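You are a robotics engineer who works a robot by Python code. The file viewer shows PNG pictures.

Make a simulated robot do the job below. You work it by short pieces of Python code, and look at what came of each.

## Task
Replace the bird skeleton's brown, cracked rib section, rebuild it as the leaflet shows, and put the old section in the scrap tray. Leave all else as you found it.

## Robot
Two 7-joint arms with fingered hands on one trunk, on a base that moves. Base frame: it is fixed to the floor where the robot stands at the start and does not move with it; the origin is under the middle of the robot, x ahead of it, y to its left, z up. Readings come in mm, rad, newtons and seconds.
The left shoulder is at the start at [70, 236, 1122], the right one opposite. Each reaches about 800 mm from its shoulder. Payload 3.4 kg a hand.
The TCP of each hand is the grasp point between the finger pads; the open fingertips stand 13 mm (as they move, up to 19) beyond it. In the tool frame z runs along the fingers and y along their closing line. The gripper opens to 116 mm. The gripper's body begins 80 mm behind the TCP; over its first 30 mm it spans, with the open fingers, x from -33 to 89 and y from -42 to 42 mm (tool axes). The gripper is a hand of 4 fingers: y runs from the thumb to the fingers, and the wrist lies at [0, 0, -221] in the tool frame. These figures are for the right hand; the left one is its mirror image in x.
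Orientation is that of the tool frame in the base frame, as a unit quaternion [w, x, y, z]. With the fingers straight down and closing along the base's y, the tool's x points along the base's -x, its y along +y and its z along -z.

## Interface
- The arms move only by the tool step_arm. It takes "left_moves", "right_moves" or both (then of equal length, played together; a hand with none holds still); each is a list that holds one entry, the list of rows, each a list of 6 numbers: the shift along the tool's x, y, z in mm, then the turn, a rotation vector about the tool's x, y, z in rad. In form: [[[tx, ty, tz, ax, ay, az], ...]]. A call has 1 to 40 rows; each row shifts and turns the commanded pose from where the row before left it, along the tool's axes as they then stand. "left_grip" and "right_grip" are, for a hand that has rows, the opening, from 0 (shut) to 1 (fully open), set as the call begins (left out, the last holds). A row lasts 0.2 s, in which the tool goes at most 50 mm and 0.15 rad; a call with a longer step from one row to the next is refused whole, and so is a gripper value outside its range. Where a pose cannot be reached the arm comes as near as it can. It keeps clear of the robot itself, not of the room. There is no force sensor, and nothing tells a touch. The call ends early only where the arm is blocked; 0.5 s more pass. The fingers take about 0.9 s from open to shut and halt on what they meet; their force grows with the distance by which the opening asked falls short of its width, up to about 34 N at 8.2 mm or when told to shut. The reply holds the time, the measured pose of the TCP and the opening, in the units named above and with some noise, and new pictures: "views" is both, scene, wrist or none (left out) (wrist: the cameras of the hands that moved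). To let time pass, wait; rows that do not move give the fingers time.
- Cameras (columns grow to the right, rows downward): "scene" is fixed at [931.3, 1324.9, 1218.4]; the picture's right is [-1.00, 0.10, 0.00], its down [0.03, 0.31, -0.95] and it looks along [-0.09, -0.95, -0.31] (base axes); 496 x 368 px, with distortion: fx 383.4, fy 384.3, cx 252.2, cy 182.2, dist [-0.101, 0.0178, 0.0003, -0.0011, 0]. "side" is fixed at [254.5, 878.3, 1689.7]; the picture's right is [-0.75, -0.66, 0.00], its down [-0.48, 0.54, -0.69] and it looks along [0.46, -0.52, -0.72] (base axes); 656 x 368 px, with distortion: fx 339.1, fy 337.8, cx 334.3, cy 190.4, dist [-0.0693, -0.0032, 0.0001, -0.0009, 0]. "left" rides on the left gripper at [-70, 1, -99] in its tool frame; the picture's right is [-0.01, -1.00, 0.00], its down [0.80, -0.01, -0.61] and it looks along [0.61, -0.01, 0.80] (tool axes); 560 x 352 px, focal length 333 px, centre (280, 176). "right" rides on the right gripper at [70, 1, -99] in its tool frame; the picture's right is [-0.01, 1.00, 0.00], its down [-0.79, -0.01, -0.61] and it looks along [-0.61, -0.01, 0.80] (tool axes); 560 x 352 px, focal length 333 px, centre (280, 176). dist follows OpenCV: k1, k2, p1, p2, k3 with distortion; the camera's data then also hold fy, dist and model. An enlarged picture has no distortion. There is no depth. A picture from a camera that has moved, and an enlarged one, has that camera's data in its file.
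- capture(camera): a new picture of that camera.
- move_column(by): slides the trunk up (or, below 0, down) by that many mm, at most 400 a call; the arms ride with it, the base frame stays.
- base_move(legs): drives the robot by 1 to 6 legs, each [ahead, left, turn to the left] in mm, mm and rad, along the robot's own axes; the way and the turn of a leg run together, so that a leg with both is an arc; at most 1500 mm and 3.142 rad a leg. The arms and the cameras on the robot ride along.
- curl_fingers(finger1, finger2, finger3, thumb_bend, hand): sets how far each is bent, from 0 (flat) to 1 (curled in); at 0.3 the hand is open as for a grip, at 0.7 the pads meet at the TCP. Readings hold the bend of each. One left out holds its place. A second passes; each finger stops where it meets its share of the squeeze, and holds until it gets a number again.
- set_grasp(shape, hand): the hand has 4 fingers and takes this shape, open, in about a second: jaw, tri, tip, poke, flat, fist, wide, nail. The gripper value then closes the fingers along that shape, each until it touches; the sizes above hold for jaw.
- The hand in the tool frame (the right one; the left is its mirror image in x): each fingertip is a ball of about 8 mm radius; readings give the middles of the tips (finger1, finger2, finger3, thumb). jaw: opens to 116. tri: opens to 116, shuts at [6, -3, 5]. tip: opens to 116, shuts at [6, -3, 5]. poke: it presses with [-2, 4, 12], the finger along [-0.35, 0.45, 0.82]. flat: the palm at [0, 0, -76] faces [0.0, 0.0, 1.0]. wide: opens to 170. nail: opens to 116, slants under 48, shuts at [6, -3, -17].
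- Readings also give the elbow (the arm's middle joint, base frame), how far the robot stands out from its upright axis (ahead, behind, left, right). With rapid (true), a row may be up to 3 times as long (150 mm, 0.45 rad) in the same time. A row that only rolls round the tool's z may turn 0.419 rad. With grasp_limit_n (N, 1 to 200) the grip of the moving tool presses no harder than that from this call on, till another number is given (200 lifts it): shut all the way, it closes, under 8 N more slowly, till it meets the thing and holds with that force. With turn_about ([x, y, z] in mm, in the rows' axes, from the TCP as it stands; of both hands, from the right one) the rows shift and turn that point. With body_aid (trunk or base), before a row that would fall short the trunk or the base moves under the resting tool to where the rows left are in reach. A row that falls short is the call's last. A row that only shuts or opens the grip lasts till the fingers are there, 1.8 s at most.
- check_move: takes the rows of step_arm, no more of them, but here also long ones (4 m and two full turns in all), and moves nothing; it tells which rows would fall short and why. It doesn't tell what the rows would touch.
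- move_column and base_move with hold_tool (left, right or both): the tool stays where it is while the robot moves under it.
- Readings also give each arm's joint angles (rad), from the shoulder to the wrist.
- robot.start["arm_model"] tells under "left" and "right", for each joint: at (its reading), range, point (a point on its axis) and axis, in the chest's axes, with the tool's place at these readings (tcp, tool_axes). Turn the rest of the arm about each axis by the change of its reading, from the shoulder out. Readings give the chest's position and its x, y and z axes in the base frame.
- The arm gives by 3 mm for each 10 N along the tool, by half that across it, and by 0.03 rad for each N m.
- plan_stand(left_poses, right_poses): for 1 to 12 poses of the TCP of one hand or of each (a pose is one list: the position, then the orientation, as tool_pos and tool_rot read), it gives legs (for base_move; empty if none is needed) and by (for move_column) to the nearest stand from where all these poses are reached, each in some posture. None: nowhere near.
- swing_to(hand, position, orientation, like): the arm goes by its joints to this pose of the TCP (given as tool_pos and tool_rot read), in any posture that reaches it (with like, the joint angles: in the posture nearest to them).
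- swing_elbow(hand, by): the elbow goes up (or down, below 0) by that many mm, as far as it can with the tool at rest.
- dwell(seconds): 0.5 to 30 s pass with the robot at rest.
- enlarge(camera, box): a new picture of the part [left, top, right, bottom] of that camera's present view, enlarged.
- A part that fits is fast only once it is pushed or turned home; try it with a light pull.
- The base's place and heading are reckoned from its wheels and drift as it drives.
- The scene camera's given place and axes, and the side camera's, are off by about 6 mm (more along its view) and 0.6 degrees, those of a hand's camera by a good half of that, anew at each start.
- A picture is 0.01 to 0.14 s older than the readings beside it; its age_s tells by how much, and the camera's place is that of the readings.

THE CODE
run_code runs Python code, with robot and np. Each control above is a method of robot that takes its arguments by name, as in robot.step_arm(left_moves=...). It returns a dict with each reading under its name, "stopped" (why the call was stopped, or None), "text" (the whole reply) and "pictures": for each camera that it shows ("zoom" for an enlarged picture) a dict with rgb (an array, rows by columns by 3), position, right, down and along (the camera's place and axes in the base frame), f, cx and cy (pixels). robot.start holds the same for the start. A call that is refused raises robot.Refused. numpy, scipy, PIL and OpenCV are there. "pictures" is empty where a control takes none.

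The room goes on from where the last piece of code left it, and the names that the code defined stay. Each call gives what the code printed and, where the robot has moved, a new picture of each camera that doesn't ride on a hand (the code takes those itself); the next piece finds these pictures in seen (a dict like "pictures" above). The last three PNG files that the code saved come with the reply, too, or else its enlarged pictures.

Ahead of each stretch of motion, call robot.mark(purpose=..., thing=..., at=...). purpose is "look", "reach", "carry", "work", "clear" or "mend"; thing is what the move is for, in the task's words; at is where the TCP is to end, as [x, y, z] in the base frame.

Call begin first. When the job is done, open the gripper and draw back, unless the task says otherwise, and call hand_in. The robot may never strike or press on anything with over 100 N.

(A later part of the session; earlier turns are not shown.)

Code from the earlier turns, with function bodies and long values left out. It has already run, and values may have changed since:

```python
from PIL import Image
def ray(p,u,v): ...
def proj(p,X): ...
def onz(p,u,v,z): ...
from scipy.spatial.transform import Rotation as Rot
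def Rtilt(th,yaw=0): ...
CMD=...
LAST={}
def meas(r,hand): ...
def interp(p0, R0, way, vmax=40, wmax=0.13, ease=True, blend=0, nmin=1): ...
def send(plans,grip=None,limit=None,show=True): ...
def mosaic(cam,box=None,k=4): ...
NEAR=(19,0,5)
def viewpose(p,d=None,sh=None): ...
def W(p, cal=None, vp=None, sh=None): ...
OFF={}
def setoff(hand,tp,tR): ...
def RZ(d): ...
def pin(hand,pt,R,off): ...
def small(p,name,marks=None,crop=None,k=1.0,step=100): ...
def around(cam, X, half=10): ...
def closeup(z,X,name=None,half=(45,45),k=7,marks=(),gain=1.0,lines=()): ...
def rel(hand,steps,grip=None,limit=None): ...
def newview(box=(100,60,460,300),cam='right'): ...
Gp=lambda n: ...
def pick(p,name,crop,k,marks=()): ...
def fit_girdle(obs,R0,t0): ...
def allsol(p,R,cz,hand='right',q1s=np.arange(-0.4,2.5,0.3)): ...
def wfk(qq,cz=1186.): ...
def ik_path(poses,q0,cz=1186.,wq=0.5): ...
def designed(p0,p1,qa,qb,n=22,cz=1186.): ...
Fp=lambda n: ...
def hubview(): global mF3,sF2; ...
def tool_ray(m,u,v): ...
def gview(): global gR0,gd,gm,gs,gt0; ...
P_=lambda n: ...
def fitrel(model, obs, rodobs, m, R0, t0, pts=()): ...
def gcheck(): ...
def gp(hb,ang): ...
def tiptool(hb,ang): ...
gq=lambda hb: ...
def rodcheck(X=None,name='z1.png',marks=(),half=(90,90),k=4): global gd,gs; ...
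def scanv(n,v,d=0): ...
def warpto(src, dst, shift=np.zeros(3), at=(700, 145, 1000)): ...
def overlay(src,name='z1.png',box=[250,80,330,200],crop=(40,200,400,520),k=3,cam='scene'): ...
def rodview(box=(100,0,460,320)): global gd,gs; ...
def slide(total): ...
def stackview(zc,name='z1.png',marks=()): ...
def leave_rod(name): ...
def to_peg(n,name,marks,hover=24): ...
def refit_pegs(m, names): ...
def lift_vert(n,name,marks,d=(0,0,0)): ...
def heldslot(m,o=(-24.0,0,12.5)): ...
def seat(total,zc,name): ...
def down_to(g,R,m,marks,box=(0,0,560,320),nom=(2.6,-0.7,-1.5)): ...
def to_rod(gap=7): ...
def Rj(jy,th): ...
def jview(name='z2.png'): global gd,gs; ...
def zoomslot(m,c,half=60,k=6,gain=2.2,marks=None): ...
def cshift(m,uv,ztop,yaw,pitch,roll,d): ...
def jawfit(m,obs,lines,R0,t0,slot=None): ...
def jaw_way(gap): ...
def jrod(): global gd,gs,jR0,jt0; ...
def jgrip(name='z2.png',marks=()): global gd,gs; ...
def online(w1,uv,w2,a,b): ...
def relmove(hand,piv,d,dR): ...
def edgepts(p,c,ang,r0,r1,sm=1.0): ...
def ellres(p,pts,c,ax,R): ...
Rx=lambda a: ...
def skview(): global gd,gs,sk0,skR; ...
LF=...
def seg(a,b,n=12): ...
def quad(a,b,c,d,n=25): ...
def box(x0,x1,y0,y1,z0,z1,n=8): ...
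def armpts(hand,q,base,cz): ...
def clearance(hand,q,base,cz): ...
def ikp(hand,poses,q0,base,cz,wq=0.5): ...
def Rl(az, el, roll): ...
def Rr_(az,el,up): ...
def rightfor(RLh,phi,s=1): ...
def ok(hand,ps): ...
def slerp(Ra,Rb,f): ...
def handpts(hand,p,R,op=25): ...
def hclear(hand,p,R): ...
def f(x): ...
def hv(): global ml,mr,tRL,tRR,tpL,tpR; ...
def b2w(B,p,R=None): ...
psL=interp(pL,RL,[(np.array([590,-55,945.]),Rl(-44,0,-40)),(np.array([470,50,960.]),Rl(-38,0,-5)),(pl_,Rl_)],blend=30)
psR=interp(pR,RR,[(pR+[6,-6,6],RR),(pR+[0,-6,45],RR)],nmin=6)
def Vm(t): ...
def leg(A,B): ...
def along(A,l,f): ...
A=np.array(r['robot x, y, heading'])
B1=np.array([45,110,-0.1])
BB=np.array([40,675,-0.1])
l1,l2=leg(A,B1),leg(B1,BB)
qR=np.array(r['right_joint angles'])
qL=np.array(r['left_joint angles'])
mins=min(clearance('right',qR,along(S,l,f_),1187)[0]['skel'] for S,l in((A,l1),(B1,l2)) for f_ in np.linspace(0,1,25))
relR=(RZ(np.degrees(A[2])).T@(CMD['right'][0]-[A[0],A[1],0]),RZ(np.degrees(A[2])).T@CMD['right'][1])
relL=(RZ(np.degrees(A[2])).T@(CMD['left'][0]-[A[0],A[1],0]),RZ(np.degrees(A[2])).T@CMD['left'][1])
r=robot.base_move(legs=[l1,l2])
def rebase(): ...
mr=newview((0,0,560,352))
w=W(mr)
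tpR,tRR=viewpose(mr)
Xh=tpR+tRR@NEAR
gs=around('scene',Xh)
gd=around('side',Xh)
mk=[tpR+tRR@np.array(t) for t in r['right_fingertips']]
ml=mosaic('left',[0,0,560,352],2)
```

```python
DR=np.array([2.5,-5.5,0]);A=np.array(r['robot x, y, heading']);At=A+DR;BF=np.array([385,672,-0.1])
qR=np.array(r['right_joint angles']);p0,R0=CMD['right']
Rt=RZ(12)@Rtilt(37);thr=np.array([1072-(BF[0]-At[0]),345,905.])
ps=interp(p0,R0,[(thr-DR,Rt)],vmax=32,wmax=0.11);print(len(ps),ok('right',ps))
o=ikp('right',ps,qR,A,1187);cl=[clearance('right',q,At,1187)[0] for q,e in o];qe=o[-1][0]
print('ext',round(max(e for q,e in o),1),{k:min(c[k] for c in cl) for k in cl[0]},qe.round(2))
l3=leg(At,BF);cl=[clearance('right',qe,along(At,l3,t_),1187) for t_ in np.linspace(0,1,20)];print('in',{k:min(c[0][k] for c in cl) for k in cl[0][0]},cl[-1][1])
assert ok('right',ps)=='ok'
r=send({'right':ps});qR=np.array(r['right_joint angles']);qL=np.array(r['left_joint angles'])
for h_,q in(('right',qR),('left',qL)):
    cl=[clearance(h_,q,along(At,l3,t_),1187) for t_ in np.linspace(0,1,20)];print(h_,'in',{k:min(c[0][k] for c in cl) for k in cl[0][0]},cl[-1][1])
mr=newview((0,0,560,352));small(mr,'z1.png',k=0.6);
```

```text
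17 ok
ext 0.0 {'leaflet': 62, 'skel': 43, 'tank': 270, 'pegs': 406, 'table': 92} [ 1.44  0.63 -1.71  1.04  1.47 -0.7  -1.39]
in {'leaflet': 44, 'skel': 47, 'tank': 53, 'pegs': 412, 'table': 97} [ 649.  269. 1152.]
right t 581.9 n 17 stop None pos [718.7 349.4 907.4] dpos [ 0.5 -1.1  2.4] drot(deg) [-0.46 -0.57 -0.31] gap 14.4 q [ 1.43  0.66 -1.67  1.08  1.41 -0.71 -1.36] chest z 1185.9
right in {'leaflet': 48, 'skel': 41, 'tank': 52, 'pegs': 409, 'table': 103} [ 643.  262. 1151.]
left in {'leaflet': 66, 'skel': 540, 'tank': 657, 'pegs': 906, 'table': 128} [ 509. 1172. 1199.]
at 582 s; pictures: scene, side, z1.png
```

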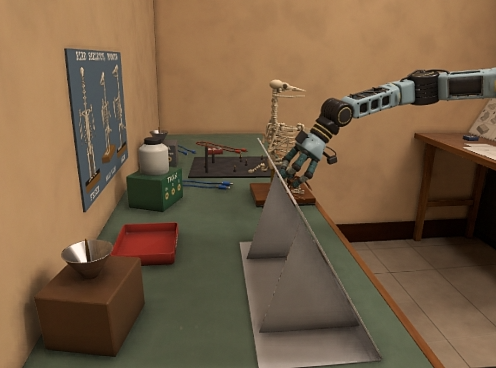

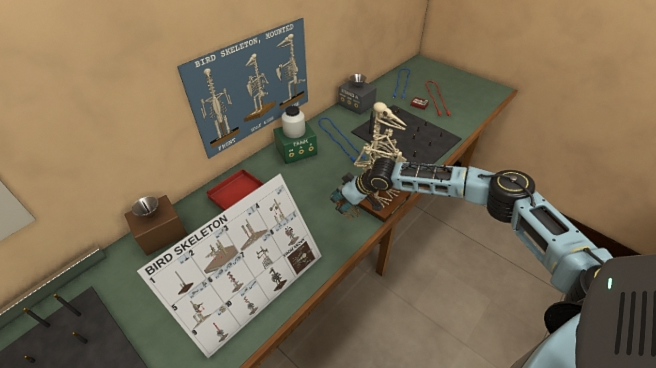

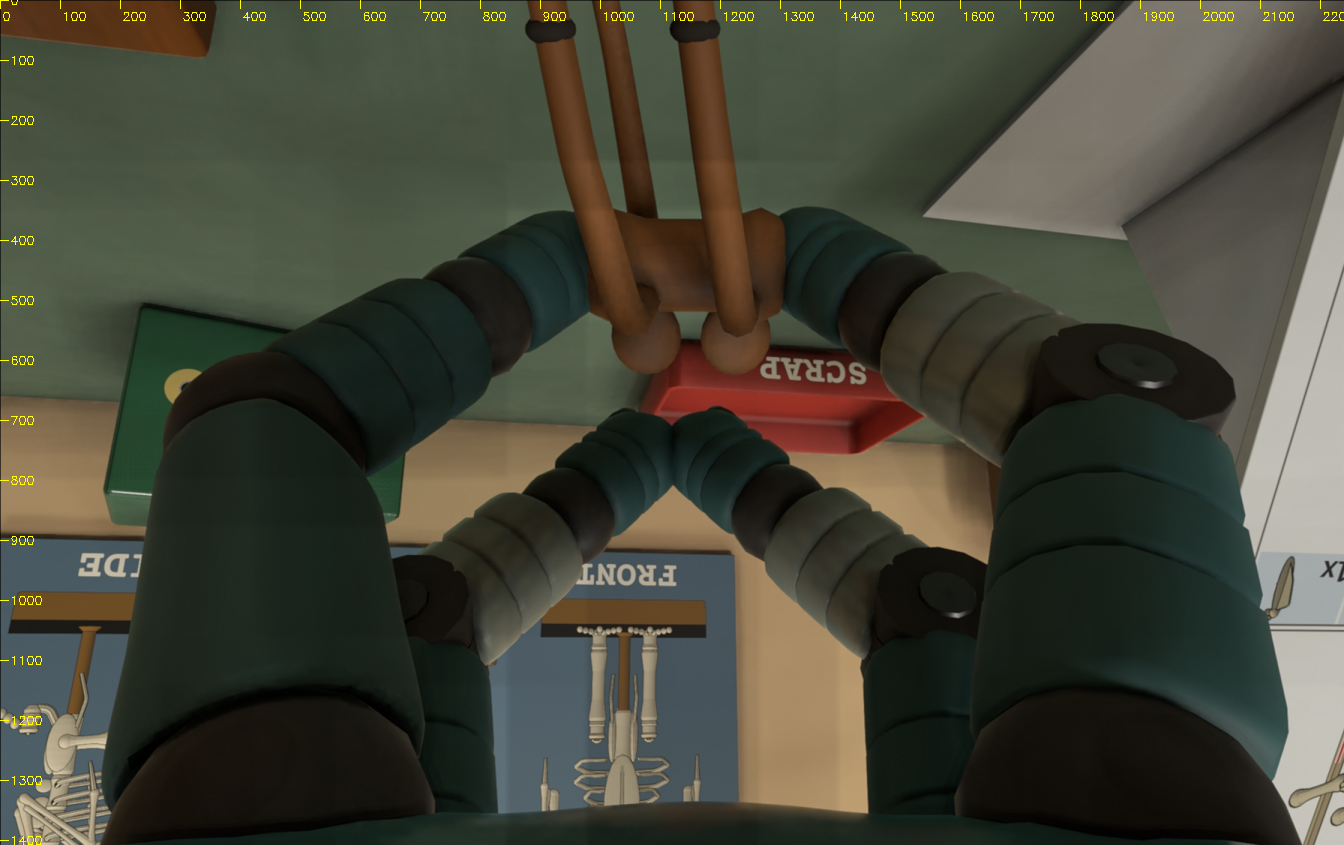

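```python
BF=np.array([388,688,-0.095]);l3=leg(At,BF);print(l3)
for h_,q in(('right',qR),('left',qL)):
    cl=[clearance(h_,q,along(At,l3,t_),1187) for t_ in np.linspace(0,1,20)];print(h_,'in',{k:min(c[0][k] for c in cl) for k in cl[0][0]},cl[-1][1])
    assert min(min(c[0].values()) for c in cl)>38
A=np.array(r['robot x, y, heading'])
relR=(RZ(np.degrees(A[2])).T@(CMD['right'][0]-[A[0],A[1],0]),RZ(np.degrees(A[2])).T@CMD['right'][1])
r=robot.base_move(legs=[l3]);print(r['stopped'],r['t'],r['robot x, y, heading'],r['right_tool_pos'],r['right_elbow'],r['right_fingertips'])
rebase()
mr=newview((0,0,560,352));small(mr,'z1.png',k=0.6)
tpR,tRR=viewpose(mr);Xh=tpR+tRR@NEAR
gs=around('scene',Xh+[0,0,-30]);gd=around('side',Xh+[0,0,-30])
mk=[tpR+tRR@np.array(t)+DR for t in r['right_fingertips']]
Image.fromarray(np.hstack([closeup(z,Xh+[0,0,-30],None,half=(130,130),k=3.2,gain=1.3,marks=mk) for z in(gs,gd)])).save('z2.png')
```

```text
[349.19168171240517, 71.68354513058446, -0.006000000000000005]
right in {'leaflet': 45, 'skel': 41, 'tank': 67, 'pegs': 409, 'table': 103} [ 648.  280. 1151.]
left in {'leaflet': 64, 'skel': 554, 'tank': 669, 'pegs': 923, 'table': 128} [ 510. 1188. 1199.]
None 584.5 [381.5, 693.2, -0.11] [1062.9, 371.7, 908.5] [640.6, 279.5, 1149.8] [[19.6, 19.8, 3.9], [-18.9, 3.7, 3.8], [-18.7, -9.2, 4.4], [18.9, -18.4, 4.1]]
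right [ 0.9 -3.4  3.5] [-0.57 -0.65 -0.24]
left [-7.4 -2.2  2.5] [-0.14  0.08  0.1 ]
at 585 s; pictures: scene, side, z1.png, z2.png
```

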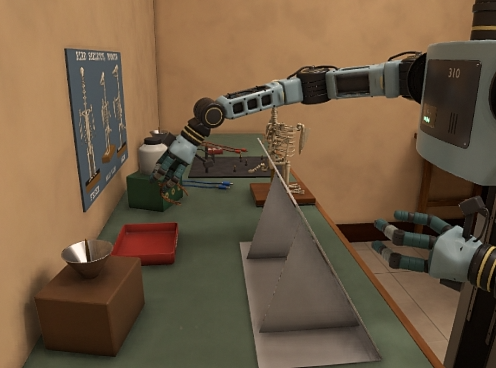

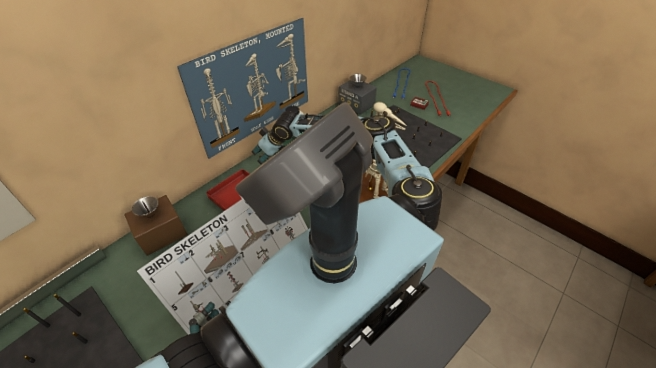

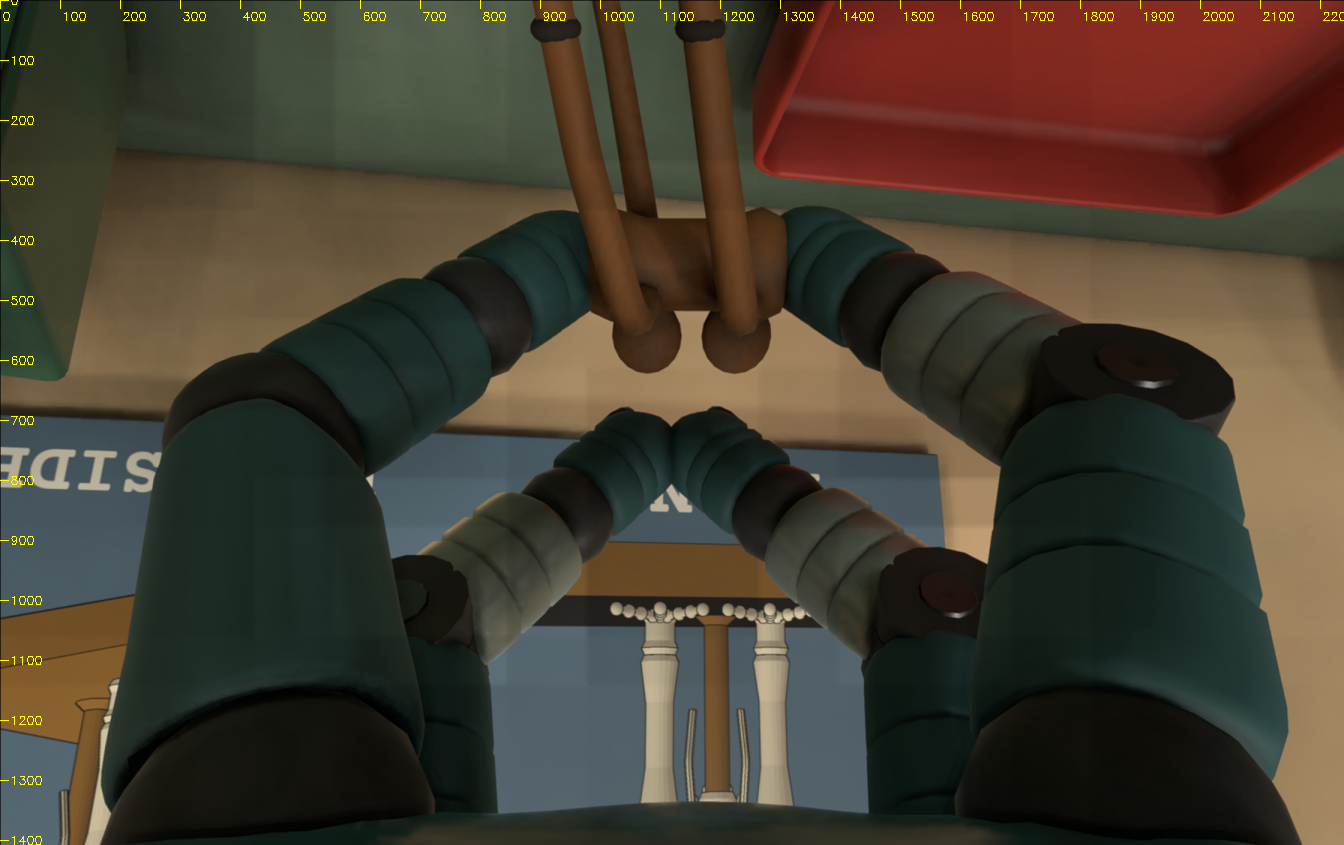

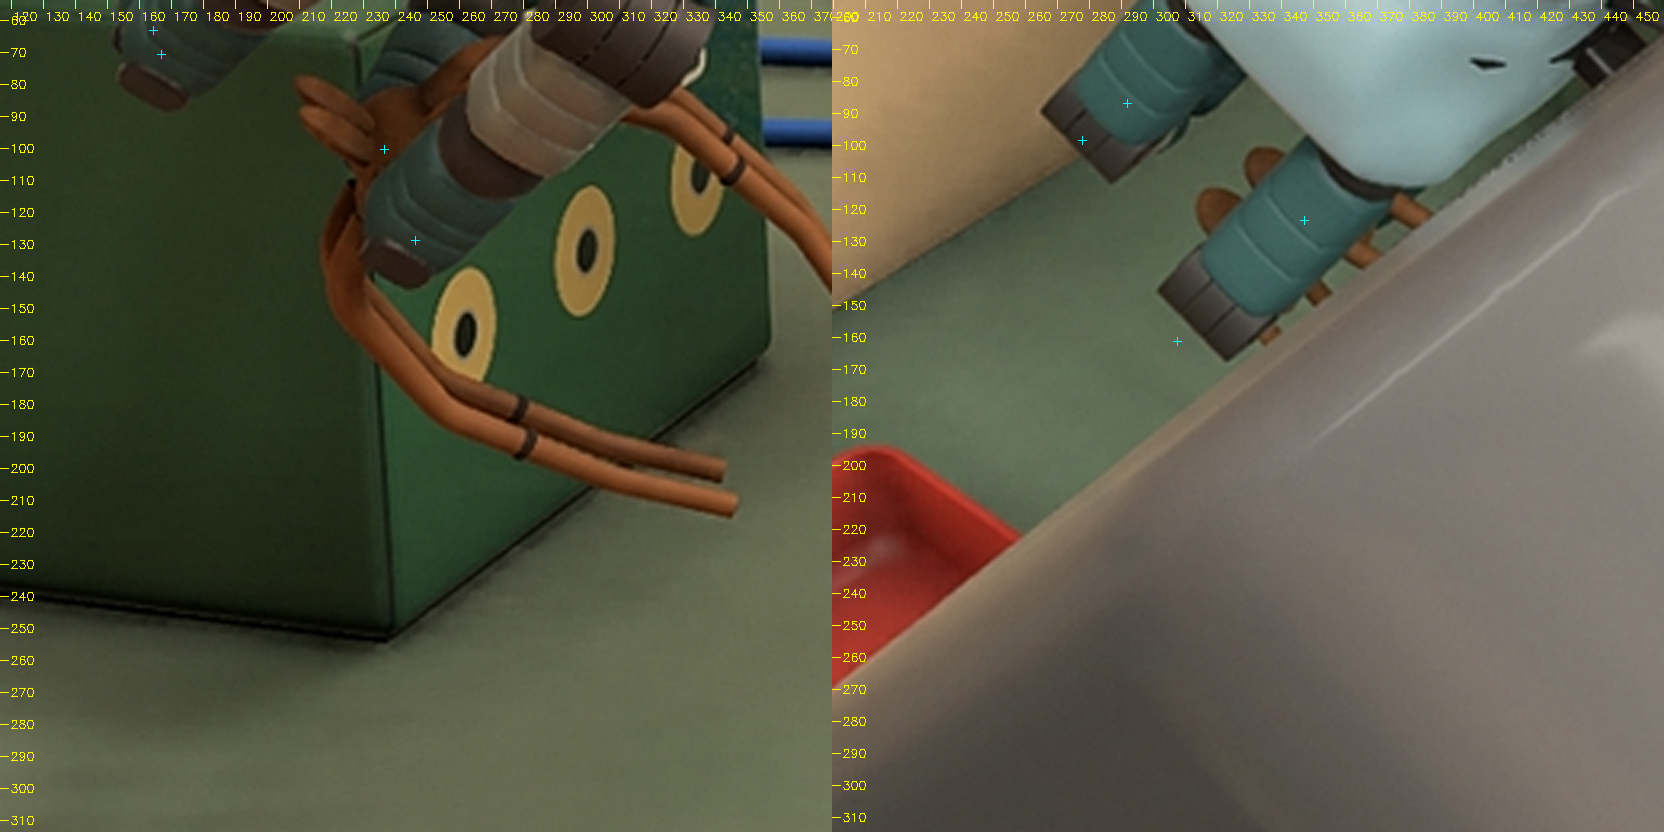

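```python
w=W(mr);c1,c2=onz(w,1262,283,805),onz(w,2050,357,805);print(c1.round(1),c2.round(1))
A=np.array(r['robot x, y, heading']);qR=np.array(r['right_joint angles'])
Xt=Xh+DR;ws_=W(gs)
def ony(w,u,v,y): o,d=ray(w,u,v);return o+d*(y-o[1])/d[1]
print('tips',(ony(ws_,346,212,Xt[1]-6)-Xt).round(),(ony(ws_,342,200,Xt[1]-20)-Xt).round(),'bend',(ony(ws_,258,184,Xt[1]+4)-Xt).round())
setoff('right',tpR,tRR)
Rf=RZ(22)@Rtilt(37);G=np.array([1103,462,823.])-DR
OFF['right']=(np.array([0.8,-2,0.]),OFF['right'][1])
pf,Rfc=pin('right',G,Rf,NEAR);p0,R0=CMD['right']
ps=interp(p0,R0,[(pf+[-2,-6,55],Rfc),(pf+[0,0,14],Rfc)],vmax=22,blend=20);print(len(ps),ok('right',ps+[(pf-[0,0,5],Rfc)]))
o=ikp('right',ps+[(pf,Rfc)],qR,A,1186);cl=[clearance('right',q,A+DR,1186) for q,e in o]
print(round(max(e for q,e in o),1),{k:min(c[0][k] for c in cl) for k in cl[0][0]},cl[-1][1],o[-1][0].round(2))
```

```text
[1158.9  412.5  805. ] [1155.5  581.3  805. ]
tips [-43.  -6. -49.] [-41. -20. -48.] bend [ -7.   4. -31.]
9  row 8, 9, 10 (row 8: the arm is stretched; short by 11.0 mm and 0.0 rad; the last
10.8 {'leaflet': -9, 'skel': 70, 'tank': 65, 'pegs': 447, 'table': 33} [ 687.  432. 1105.] [ 1.27  0.04 -1.6   0.2   1.87 -0.66 -2.09]
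at 585 s; pictures: scene, side
```

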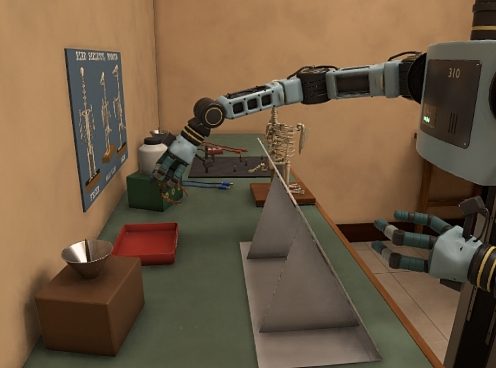

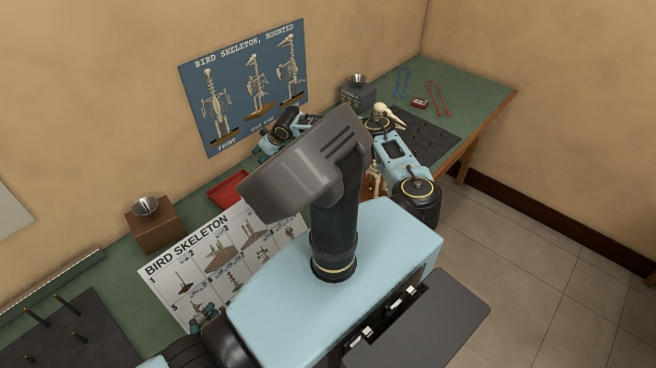

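```python
At=A+[1,-10,-0.025]
def t2o(P,R=None):
    Q=RZ(np.degrees(A[2]-At[2]));p_=Q@(np.array(P,float)-[At[0],At[1],0])+[A[0],A[1],0]
    return p_ if R is None else (p_,Q@R)
print(t2o([1157,386,805]).round(),t2o([1156,552,805]).round())
for G,th,yw in(((1095,448,832),44,28),((1088,445,832),44,32),((1088,445,832),50,28),((1085,440,832),42,35)):
    Go,Rf=t2o(G,RZ(yw)@Rtilt(th));pf,Rfc=pin('right',Go,Rf,NEAR)
    ps=interp(p0,R0,[(pf+[-2,-6,55],Rfc),(pf+[0,0,14],Rfc)],vmax=22,blend=20)
    o=ikp('right',ps+[(pf-[0,0,12],Rfc)],qR,A,1186);cl=[clearance('right',q,At,1186) for q,e in o]
    print(G,th,yw,ok('right',ps+[(pf-[0,0,12],Rfc)]),round(max(e for q,e in o),1),{k:min(c[0][k] for c in cl) for k in cl[0][0]},cl[-1][1],o[-1][0].round(2))
```

```text
[1163.  415.  805.] [1158.  581.  805.]
(1095, 448, 832) 44 28  row 10 (row 10: the arm is stretched; short by 8.0 mm and 0.0 rad; the last pose  6.0 {'leaflet': 14, 'skel': 58, 'tank': 51, 'pegs': 424, 'table': 28} [ 675.  412. 1096.] [ 1.21  0.07 -1.34  0.2   1.89 -0.64 -2.42]
(1088, 445, 832) 44 32  row 10 (row 10: the arm is stretched; short by 8.0 mm and 0.0 rad; the last pose  5.4 {'leaflet': 22, 'skel': 57, 'tank': 51, 'pegs': 424, 'table': 28} [ 675.  407. 1096.] [ 1.21  0.09 -1.31  0.2   1.93 -0.69 -2.54]
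(1088, 445, 832) 50 28 ok 0.0 {'leaflet': 45, 'skel': 56, 'tank': 51, 'pegs': 424, 'table': 26} [ 658.  363. 1078.] [ 1.13  0.26 -1.31  0.52  1.85 -0.53 -2.35]
(1085, 440, 832) 42 35  row 9 (row 9: the arm is stretched; short by 26.0 mm and 0.0 rad; the last pose i 9.6 {'leaflet': 27, 'skel': 57, 'tank': 51, 'pegs': 425, 'table': 29} [ 675.  404. 1099.] [ 1.22  0.1  -1.36  0.2   1.97 -0.74 -2.57]
at 585 s; pictures: scene, side
```

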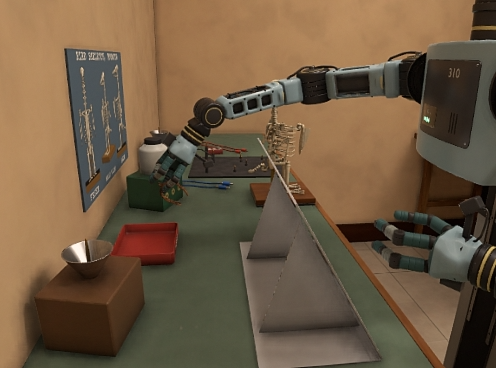

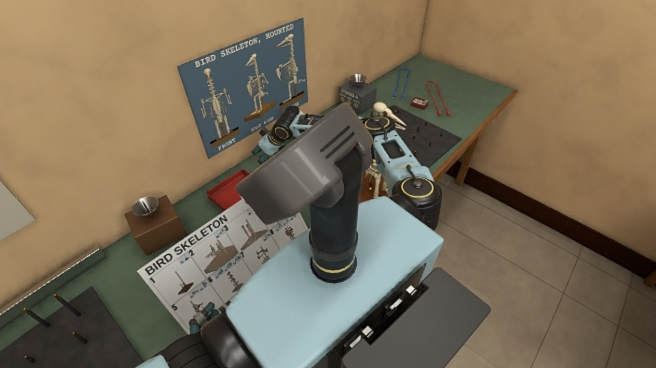

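```python
Go,Rf=t2o((1079,452,850),RZ(28)@Rtilt(51));pf,Rfc=pin('right',Go,Rf,NEAR)
fw=RZ(29.5)@np.array([1,0,0.])
ps=interp(p0,R0,[(pf+[-1,-4,32],Rfc),(pf,Rfc)],vmax=20,blend=15)
end=[(pf+fw*13-[0,0,18],Rfc)]
o=ikp('right',ps+end,qR,A,1186);cl=[clearance('right',q,At,1186) for q,e in o]
print(len(ps),ok('right',ps+end),{k:min(c[0][k] for c in cl) for k in cl[0][0]},o[-1][0].round(2))
assert ok('right',ps+end)=='ok'
r=send({'right':ps});qR=np.array(r['right_joint angles']);print(clearance('right',qR,At,1186),r['right_elbow'])
def trayview():
    global gs,mr
    X=np.array([1085,465,815.]);gs=around('scene',X);closeup(gs,X,'z2.png',half=(235,175),k=3,gain=1.5)
    mr=newview((0,0,560,352));small(mr,'z1.png',k=0.55)
trayview()
```

```text
9 ok {'leaflet': 41, 'skel': 56, 'tank': 50, 'pegs': 424, 'table': 38} [ 1.15  0.29 -1.35  0.6   1.81 -0.5  -2.25]
right t 587.6 n 9 stop None pos [1091.2  480.3  870.4] dpos [ 1.4 -5.1  2.5] drot(deg) [-0.45 -0.44 -0.19] gap 14.3 q [ 1.18  0.46 -1.44  0.88  1.67 -0.46 -2.  ] chest z 1186.2
({'leaflet': 61, 'skel': 58, 'tank': 113, 'pegs': 463, 'table': 61}, array([ 642.,  312., 1093.])) [652.8, 329.0, 1092.8]
at 588 s; pictures: scene, side, z2.png, z1.png
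```

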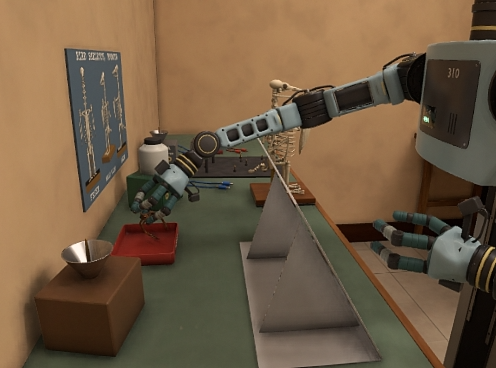

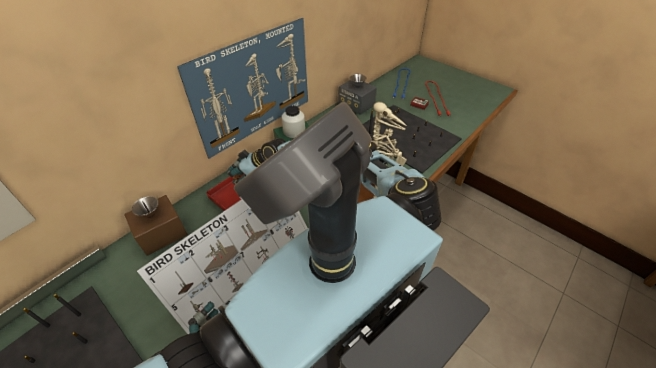

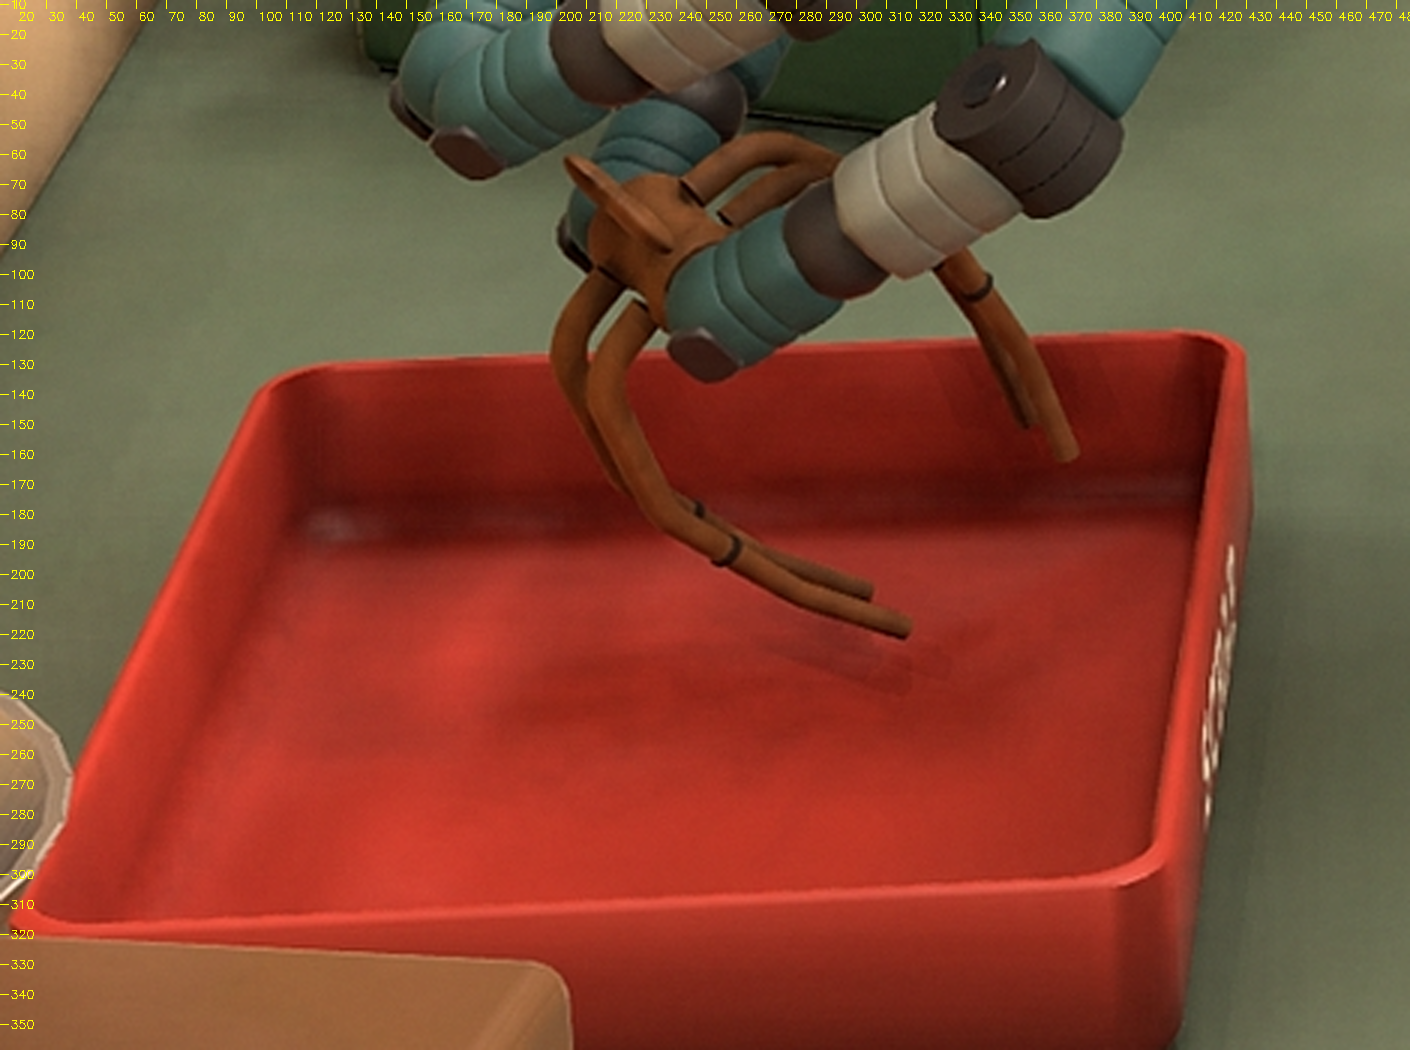

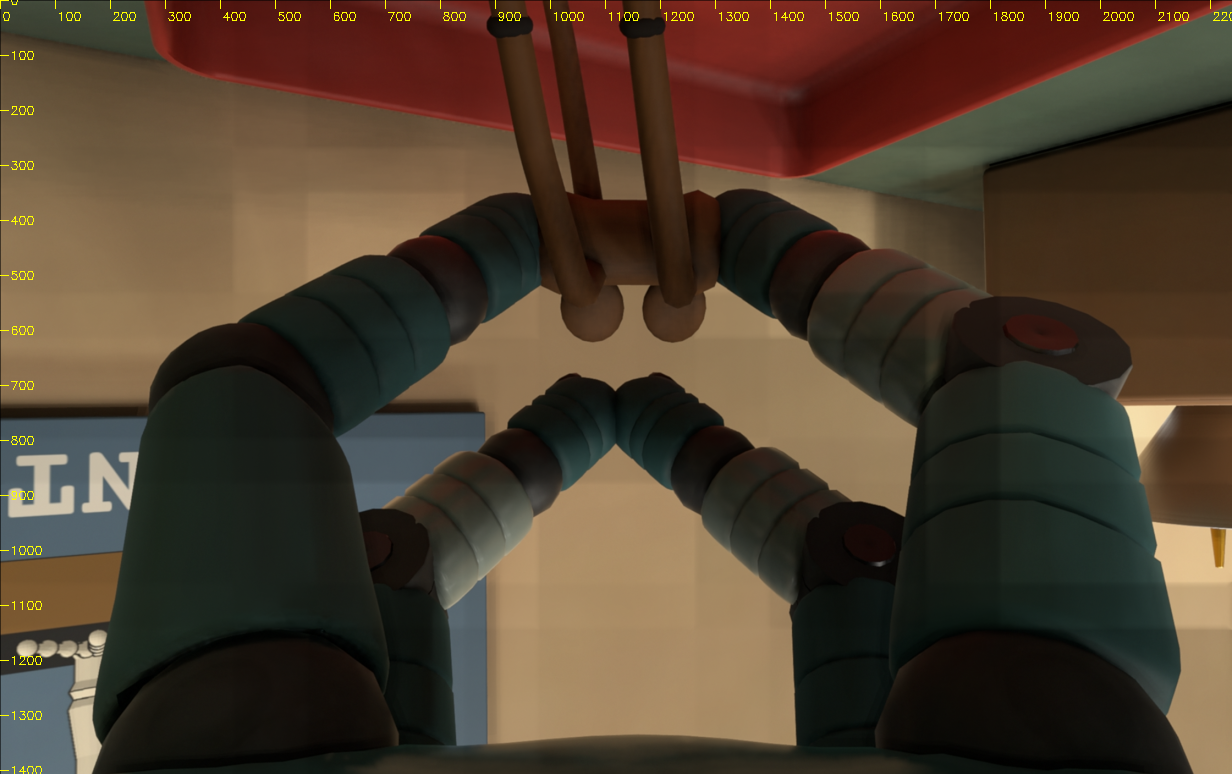

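```python
print(onz(W(gs),314,236,785).round())
p,R=CMD['right'];lf=np.array([0,1,0.])
st=[lf*4+[0,0,-2],lf*4+[0,0,-3],lf*1+[0,0,-3],fw*4+[0,0,-3],fw*5+[0,0,-4],fw*4+[0,0,-4]]
ps=[(p+d_,R) for d_ in np.cumsum(np.array(st),axis=0)];o=ikp('right',ps,qR,A,1186);print(ok('right',ps),clearance('right',o[-1][0],At,1186),o[-1][0].round(2))
assert ok('right',ps)=='ok'
r=send({'right':ps});trayview()
```

```text
[1063.  454.  785.]
ok ({'leaflet': 34, 'skel': 94, 'tank': 132, 'pegs': 482, 'table': 37}, array([ 658.,  359., 1080.])) [ 1.14  0.27 -1.35  0.61  1.77 -0.49 -2.21]
right t 589.3 n 6 stop None pos [1104.1  496.7  851.4] dpos [ 3.  -4.2  2.5] drot(deg) [-0.42 -0.33 -0.03] gap 13.6 q [ 1.15  0.32 -1.37  0.68  1.73 -0.47 -2.15] chest z 1186.2
at 589 s; pictures: scene, side, z2.png, z1.png
```

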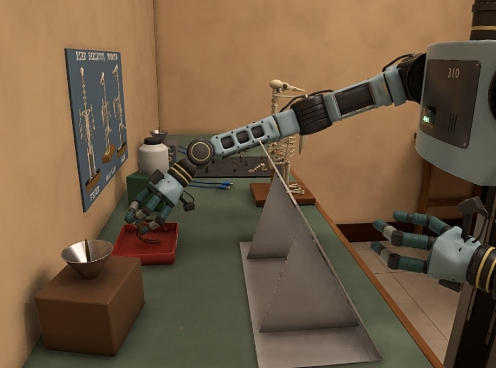

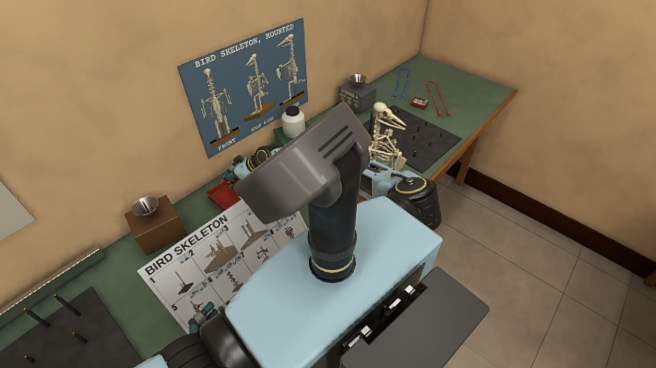

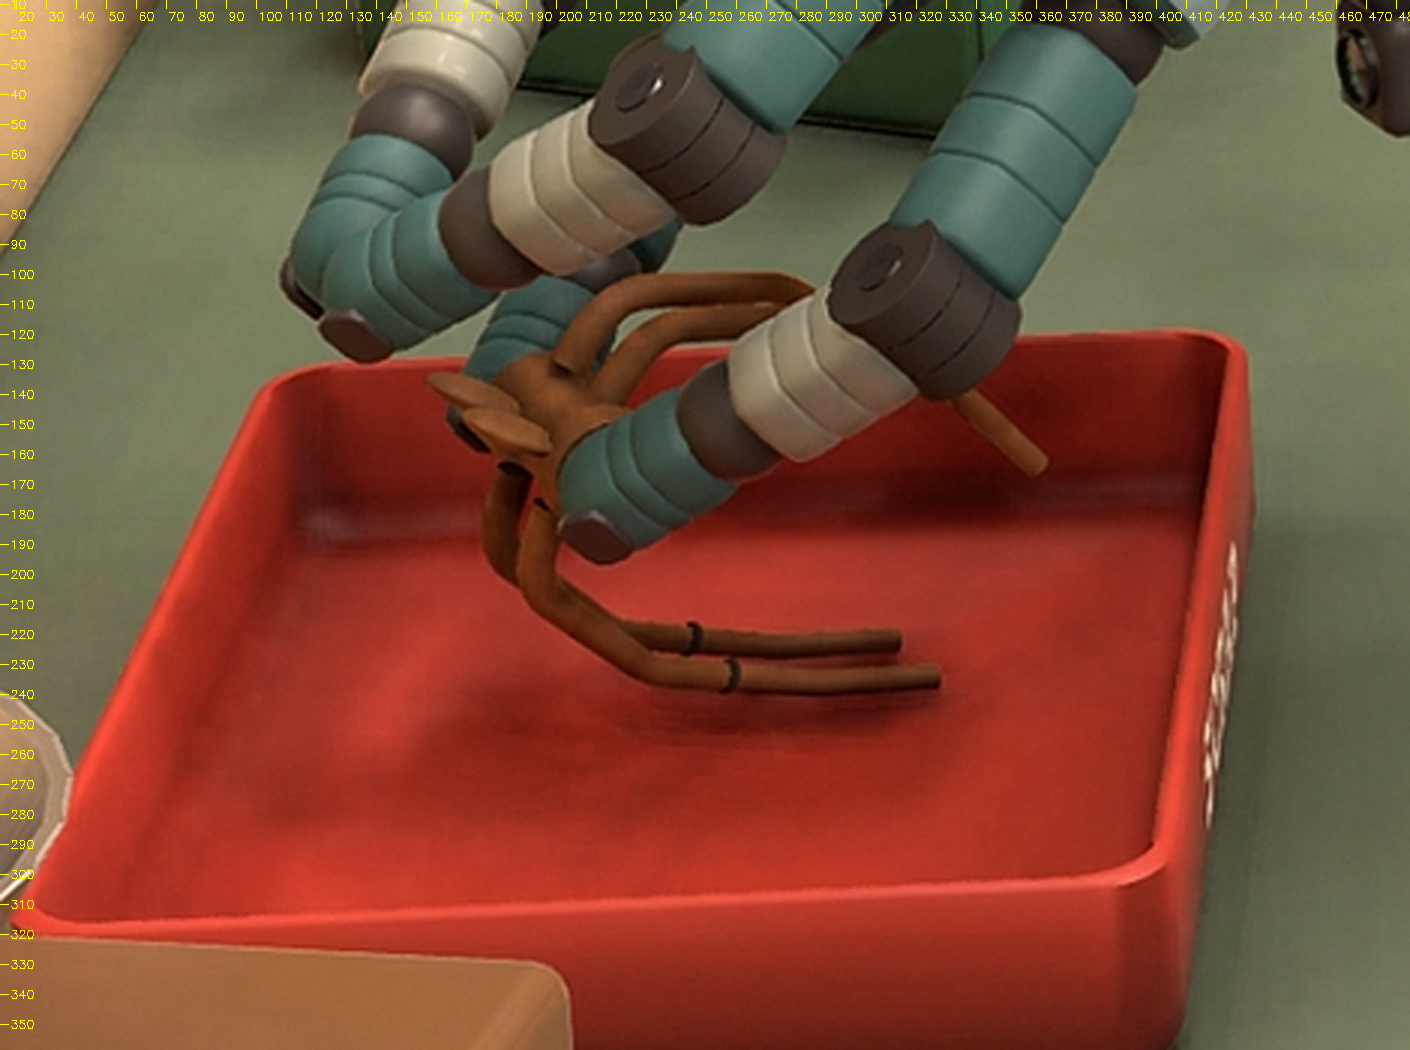

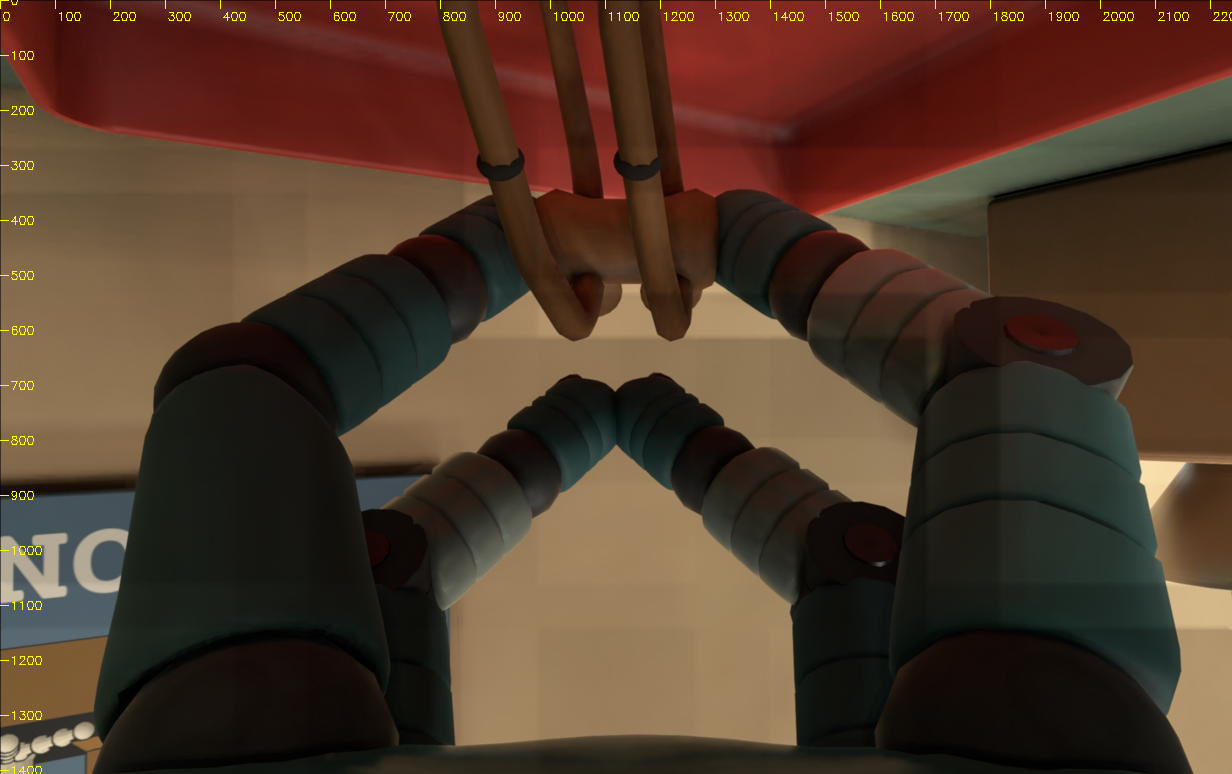

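```python
robot.mark(purpose='clear',thing='brown, cracked rib section',at=[1070,400,915])
r=rel('right',[[0,0,0]]*4,grip=0.75);print(r['right_fingertips']);trayview()
```

```text
right t 591.2 n 4 stop None pos [1104.3  496.8  851.5] dpos [ 3.2 -4.1  2.6] drot(deg) [-0.46 -0.4  -0.22] gap 88.5 q [ 1.15  0.32 -1.37  0.68  1.73 -0.47 -2.15] chest z 1186.2
[[18.9, 50.5, 5.3], [-19.1, 50.9, 4.9], [-18.9, -51.9, 4.9], [17.8, -50.5, 4.9]]
at 591 s; pictures: scene, side, z2.png, z1.png
```

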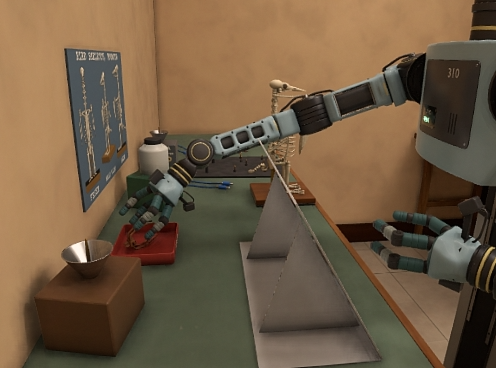

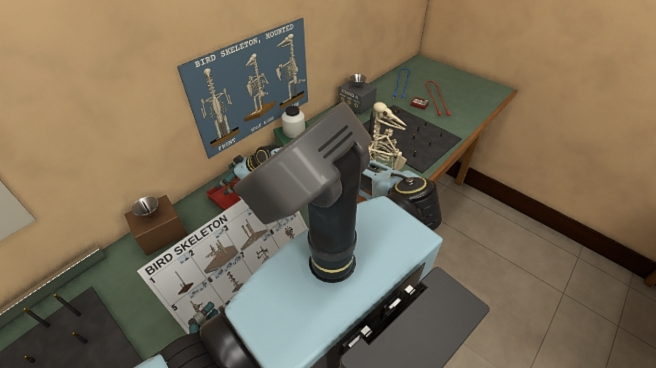

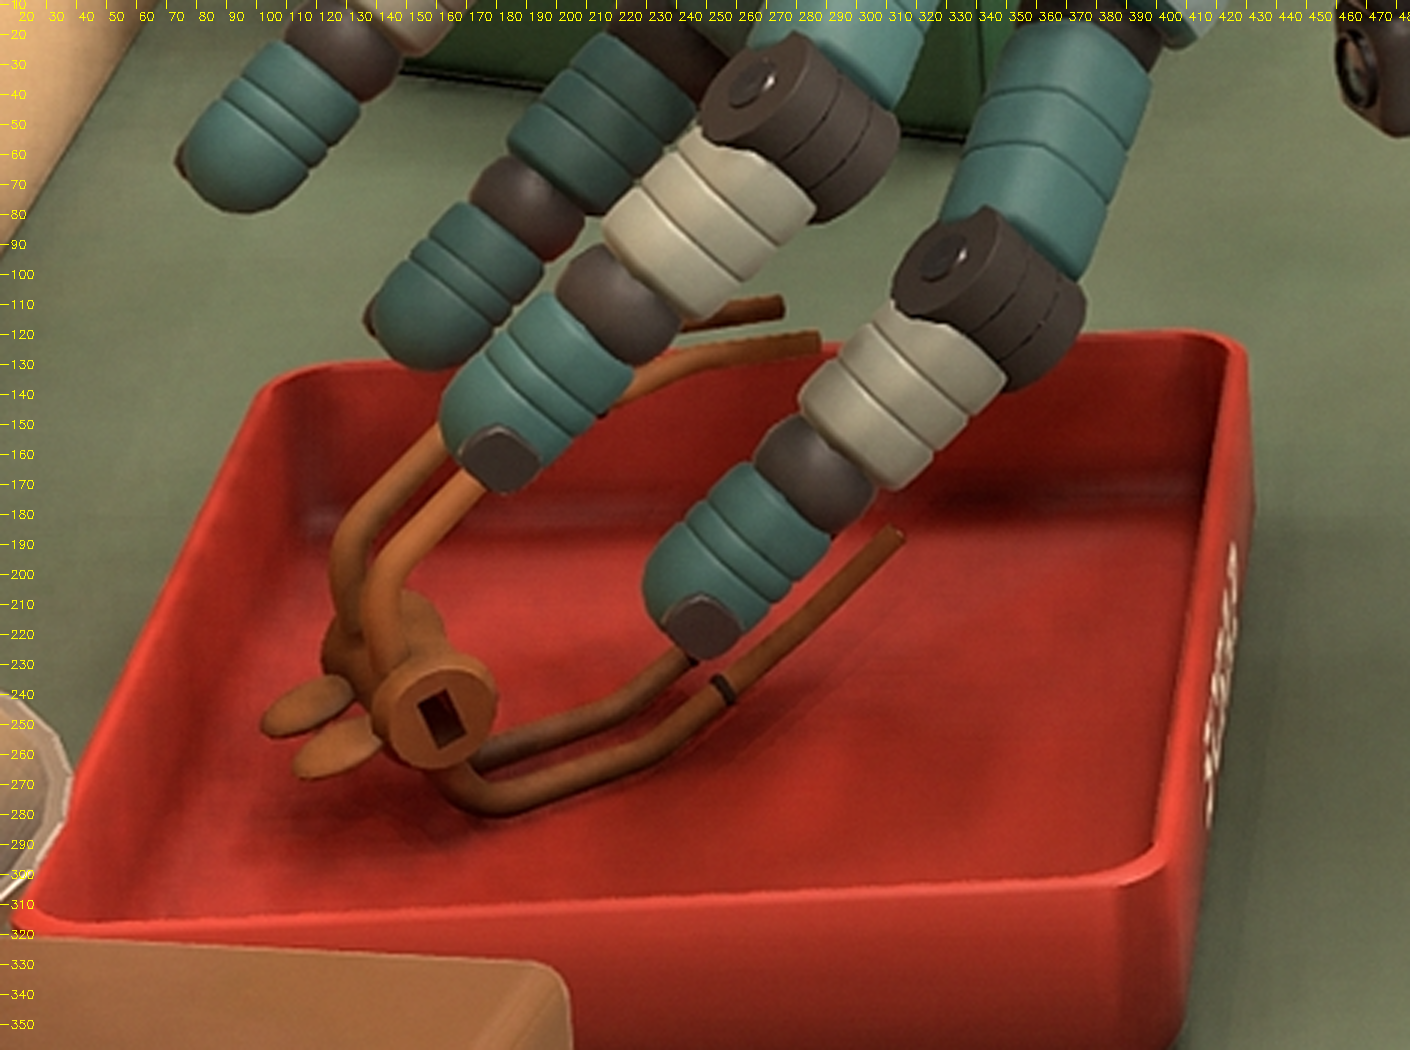

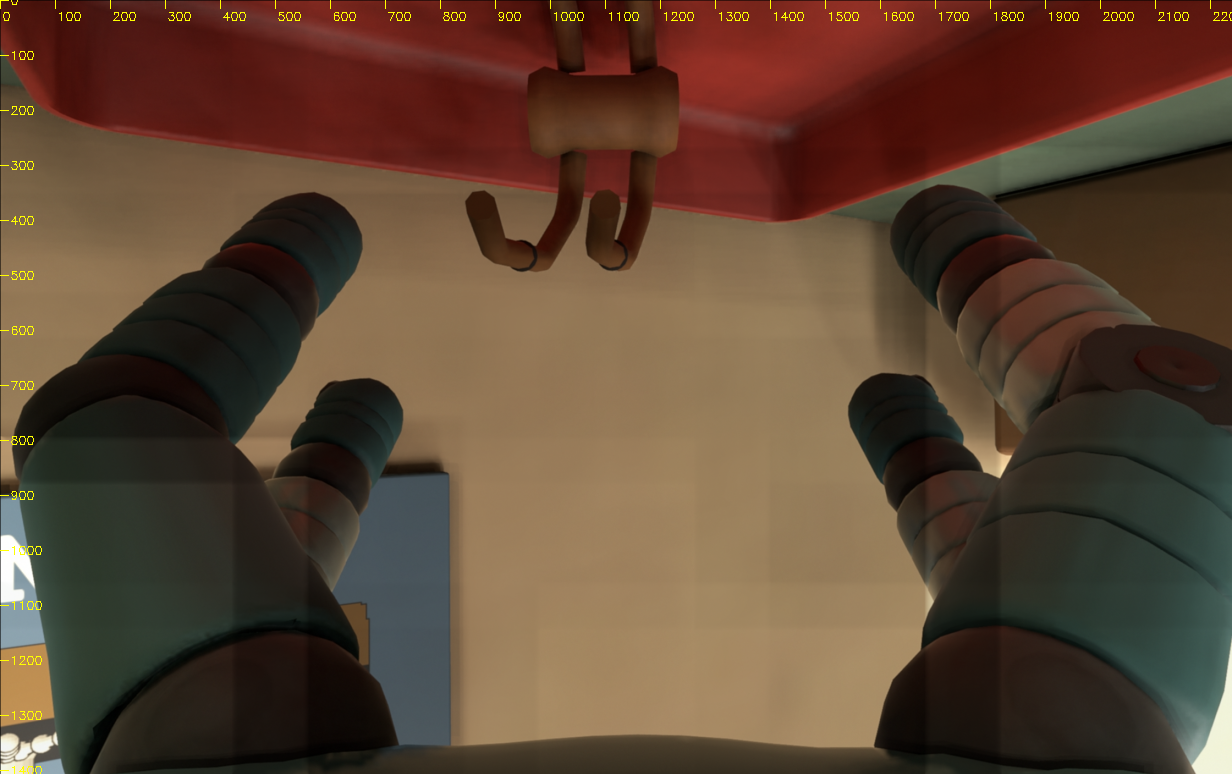

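```python
p,R=CMD['right'];qR=np.array(r['right_joint angles'])
pt,Rt=t2o((1062,347,925),RZ(10)@Rtilt(40))
ps=interp(p,R,[(p+[-3,-3,45],R),(p+[-12,-35,72],slerp(R,Rt,0.3)),(pt+[0,3,0],Rt)],vmax=25,blend=15)
o=ikp('right',ps,qR,A,1186);cl=[clearance('right',q,At,1186) for q,e in o]
print(len(ps),ok('right',ps),{k:min(c[0][k] for c in cl) for k in cl[0][0]},cl[-1][1])
assert ok('right',ps)=='ok' and min(c[0]['skel'] for c in cl)>25
r=send({'right':ps});qR=np.array(r['right_joint angles']);print(clearance('right',qR,At,1186))
trayview();w=W(mr)
```

```text
9 ok {'leaflet': 38, 'skel': 50, 'tank': 55, 'pegs': 420, 'table': 48} [ 627.  267. 1146.]
right t 593.6 n 9 stop None pos [1070.4  372.   927.5] dpos [ 1.2 -5.1  2.5] drot(deg) [-0.71 -0.4   0.02] gap 88.5 q [ 1.44  0.68 -1.66  1.11  1.4  -0.68 -1.36] chest z 1187.9
({'leaflet': 119, 'skel': 44, 'tank': 50, 'pegs': 412, 'table': 119}, array([ 623.,  260., 1155.]))
at 594 s; pictures: scene, side, z2.png, z1.png
```

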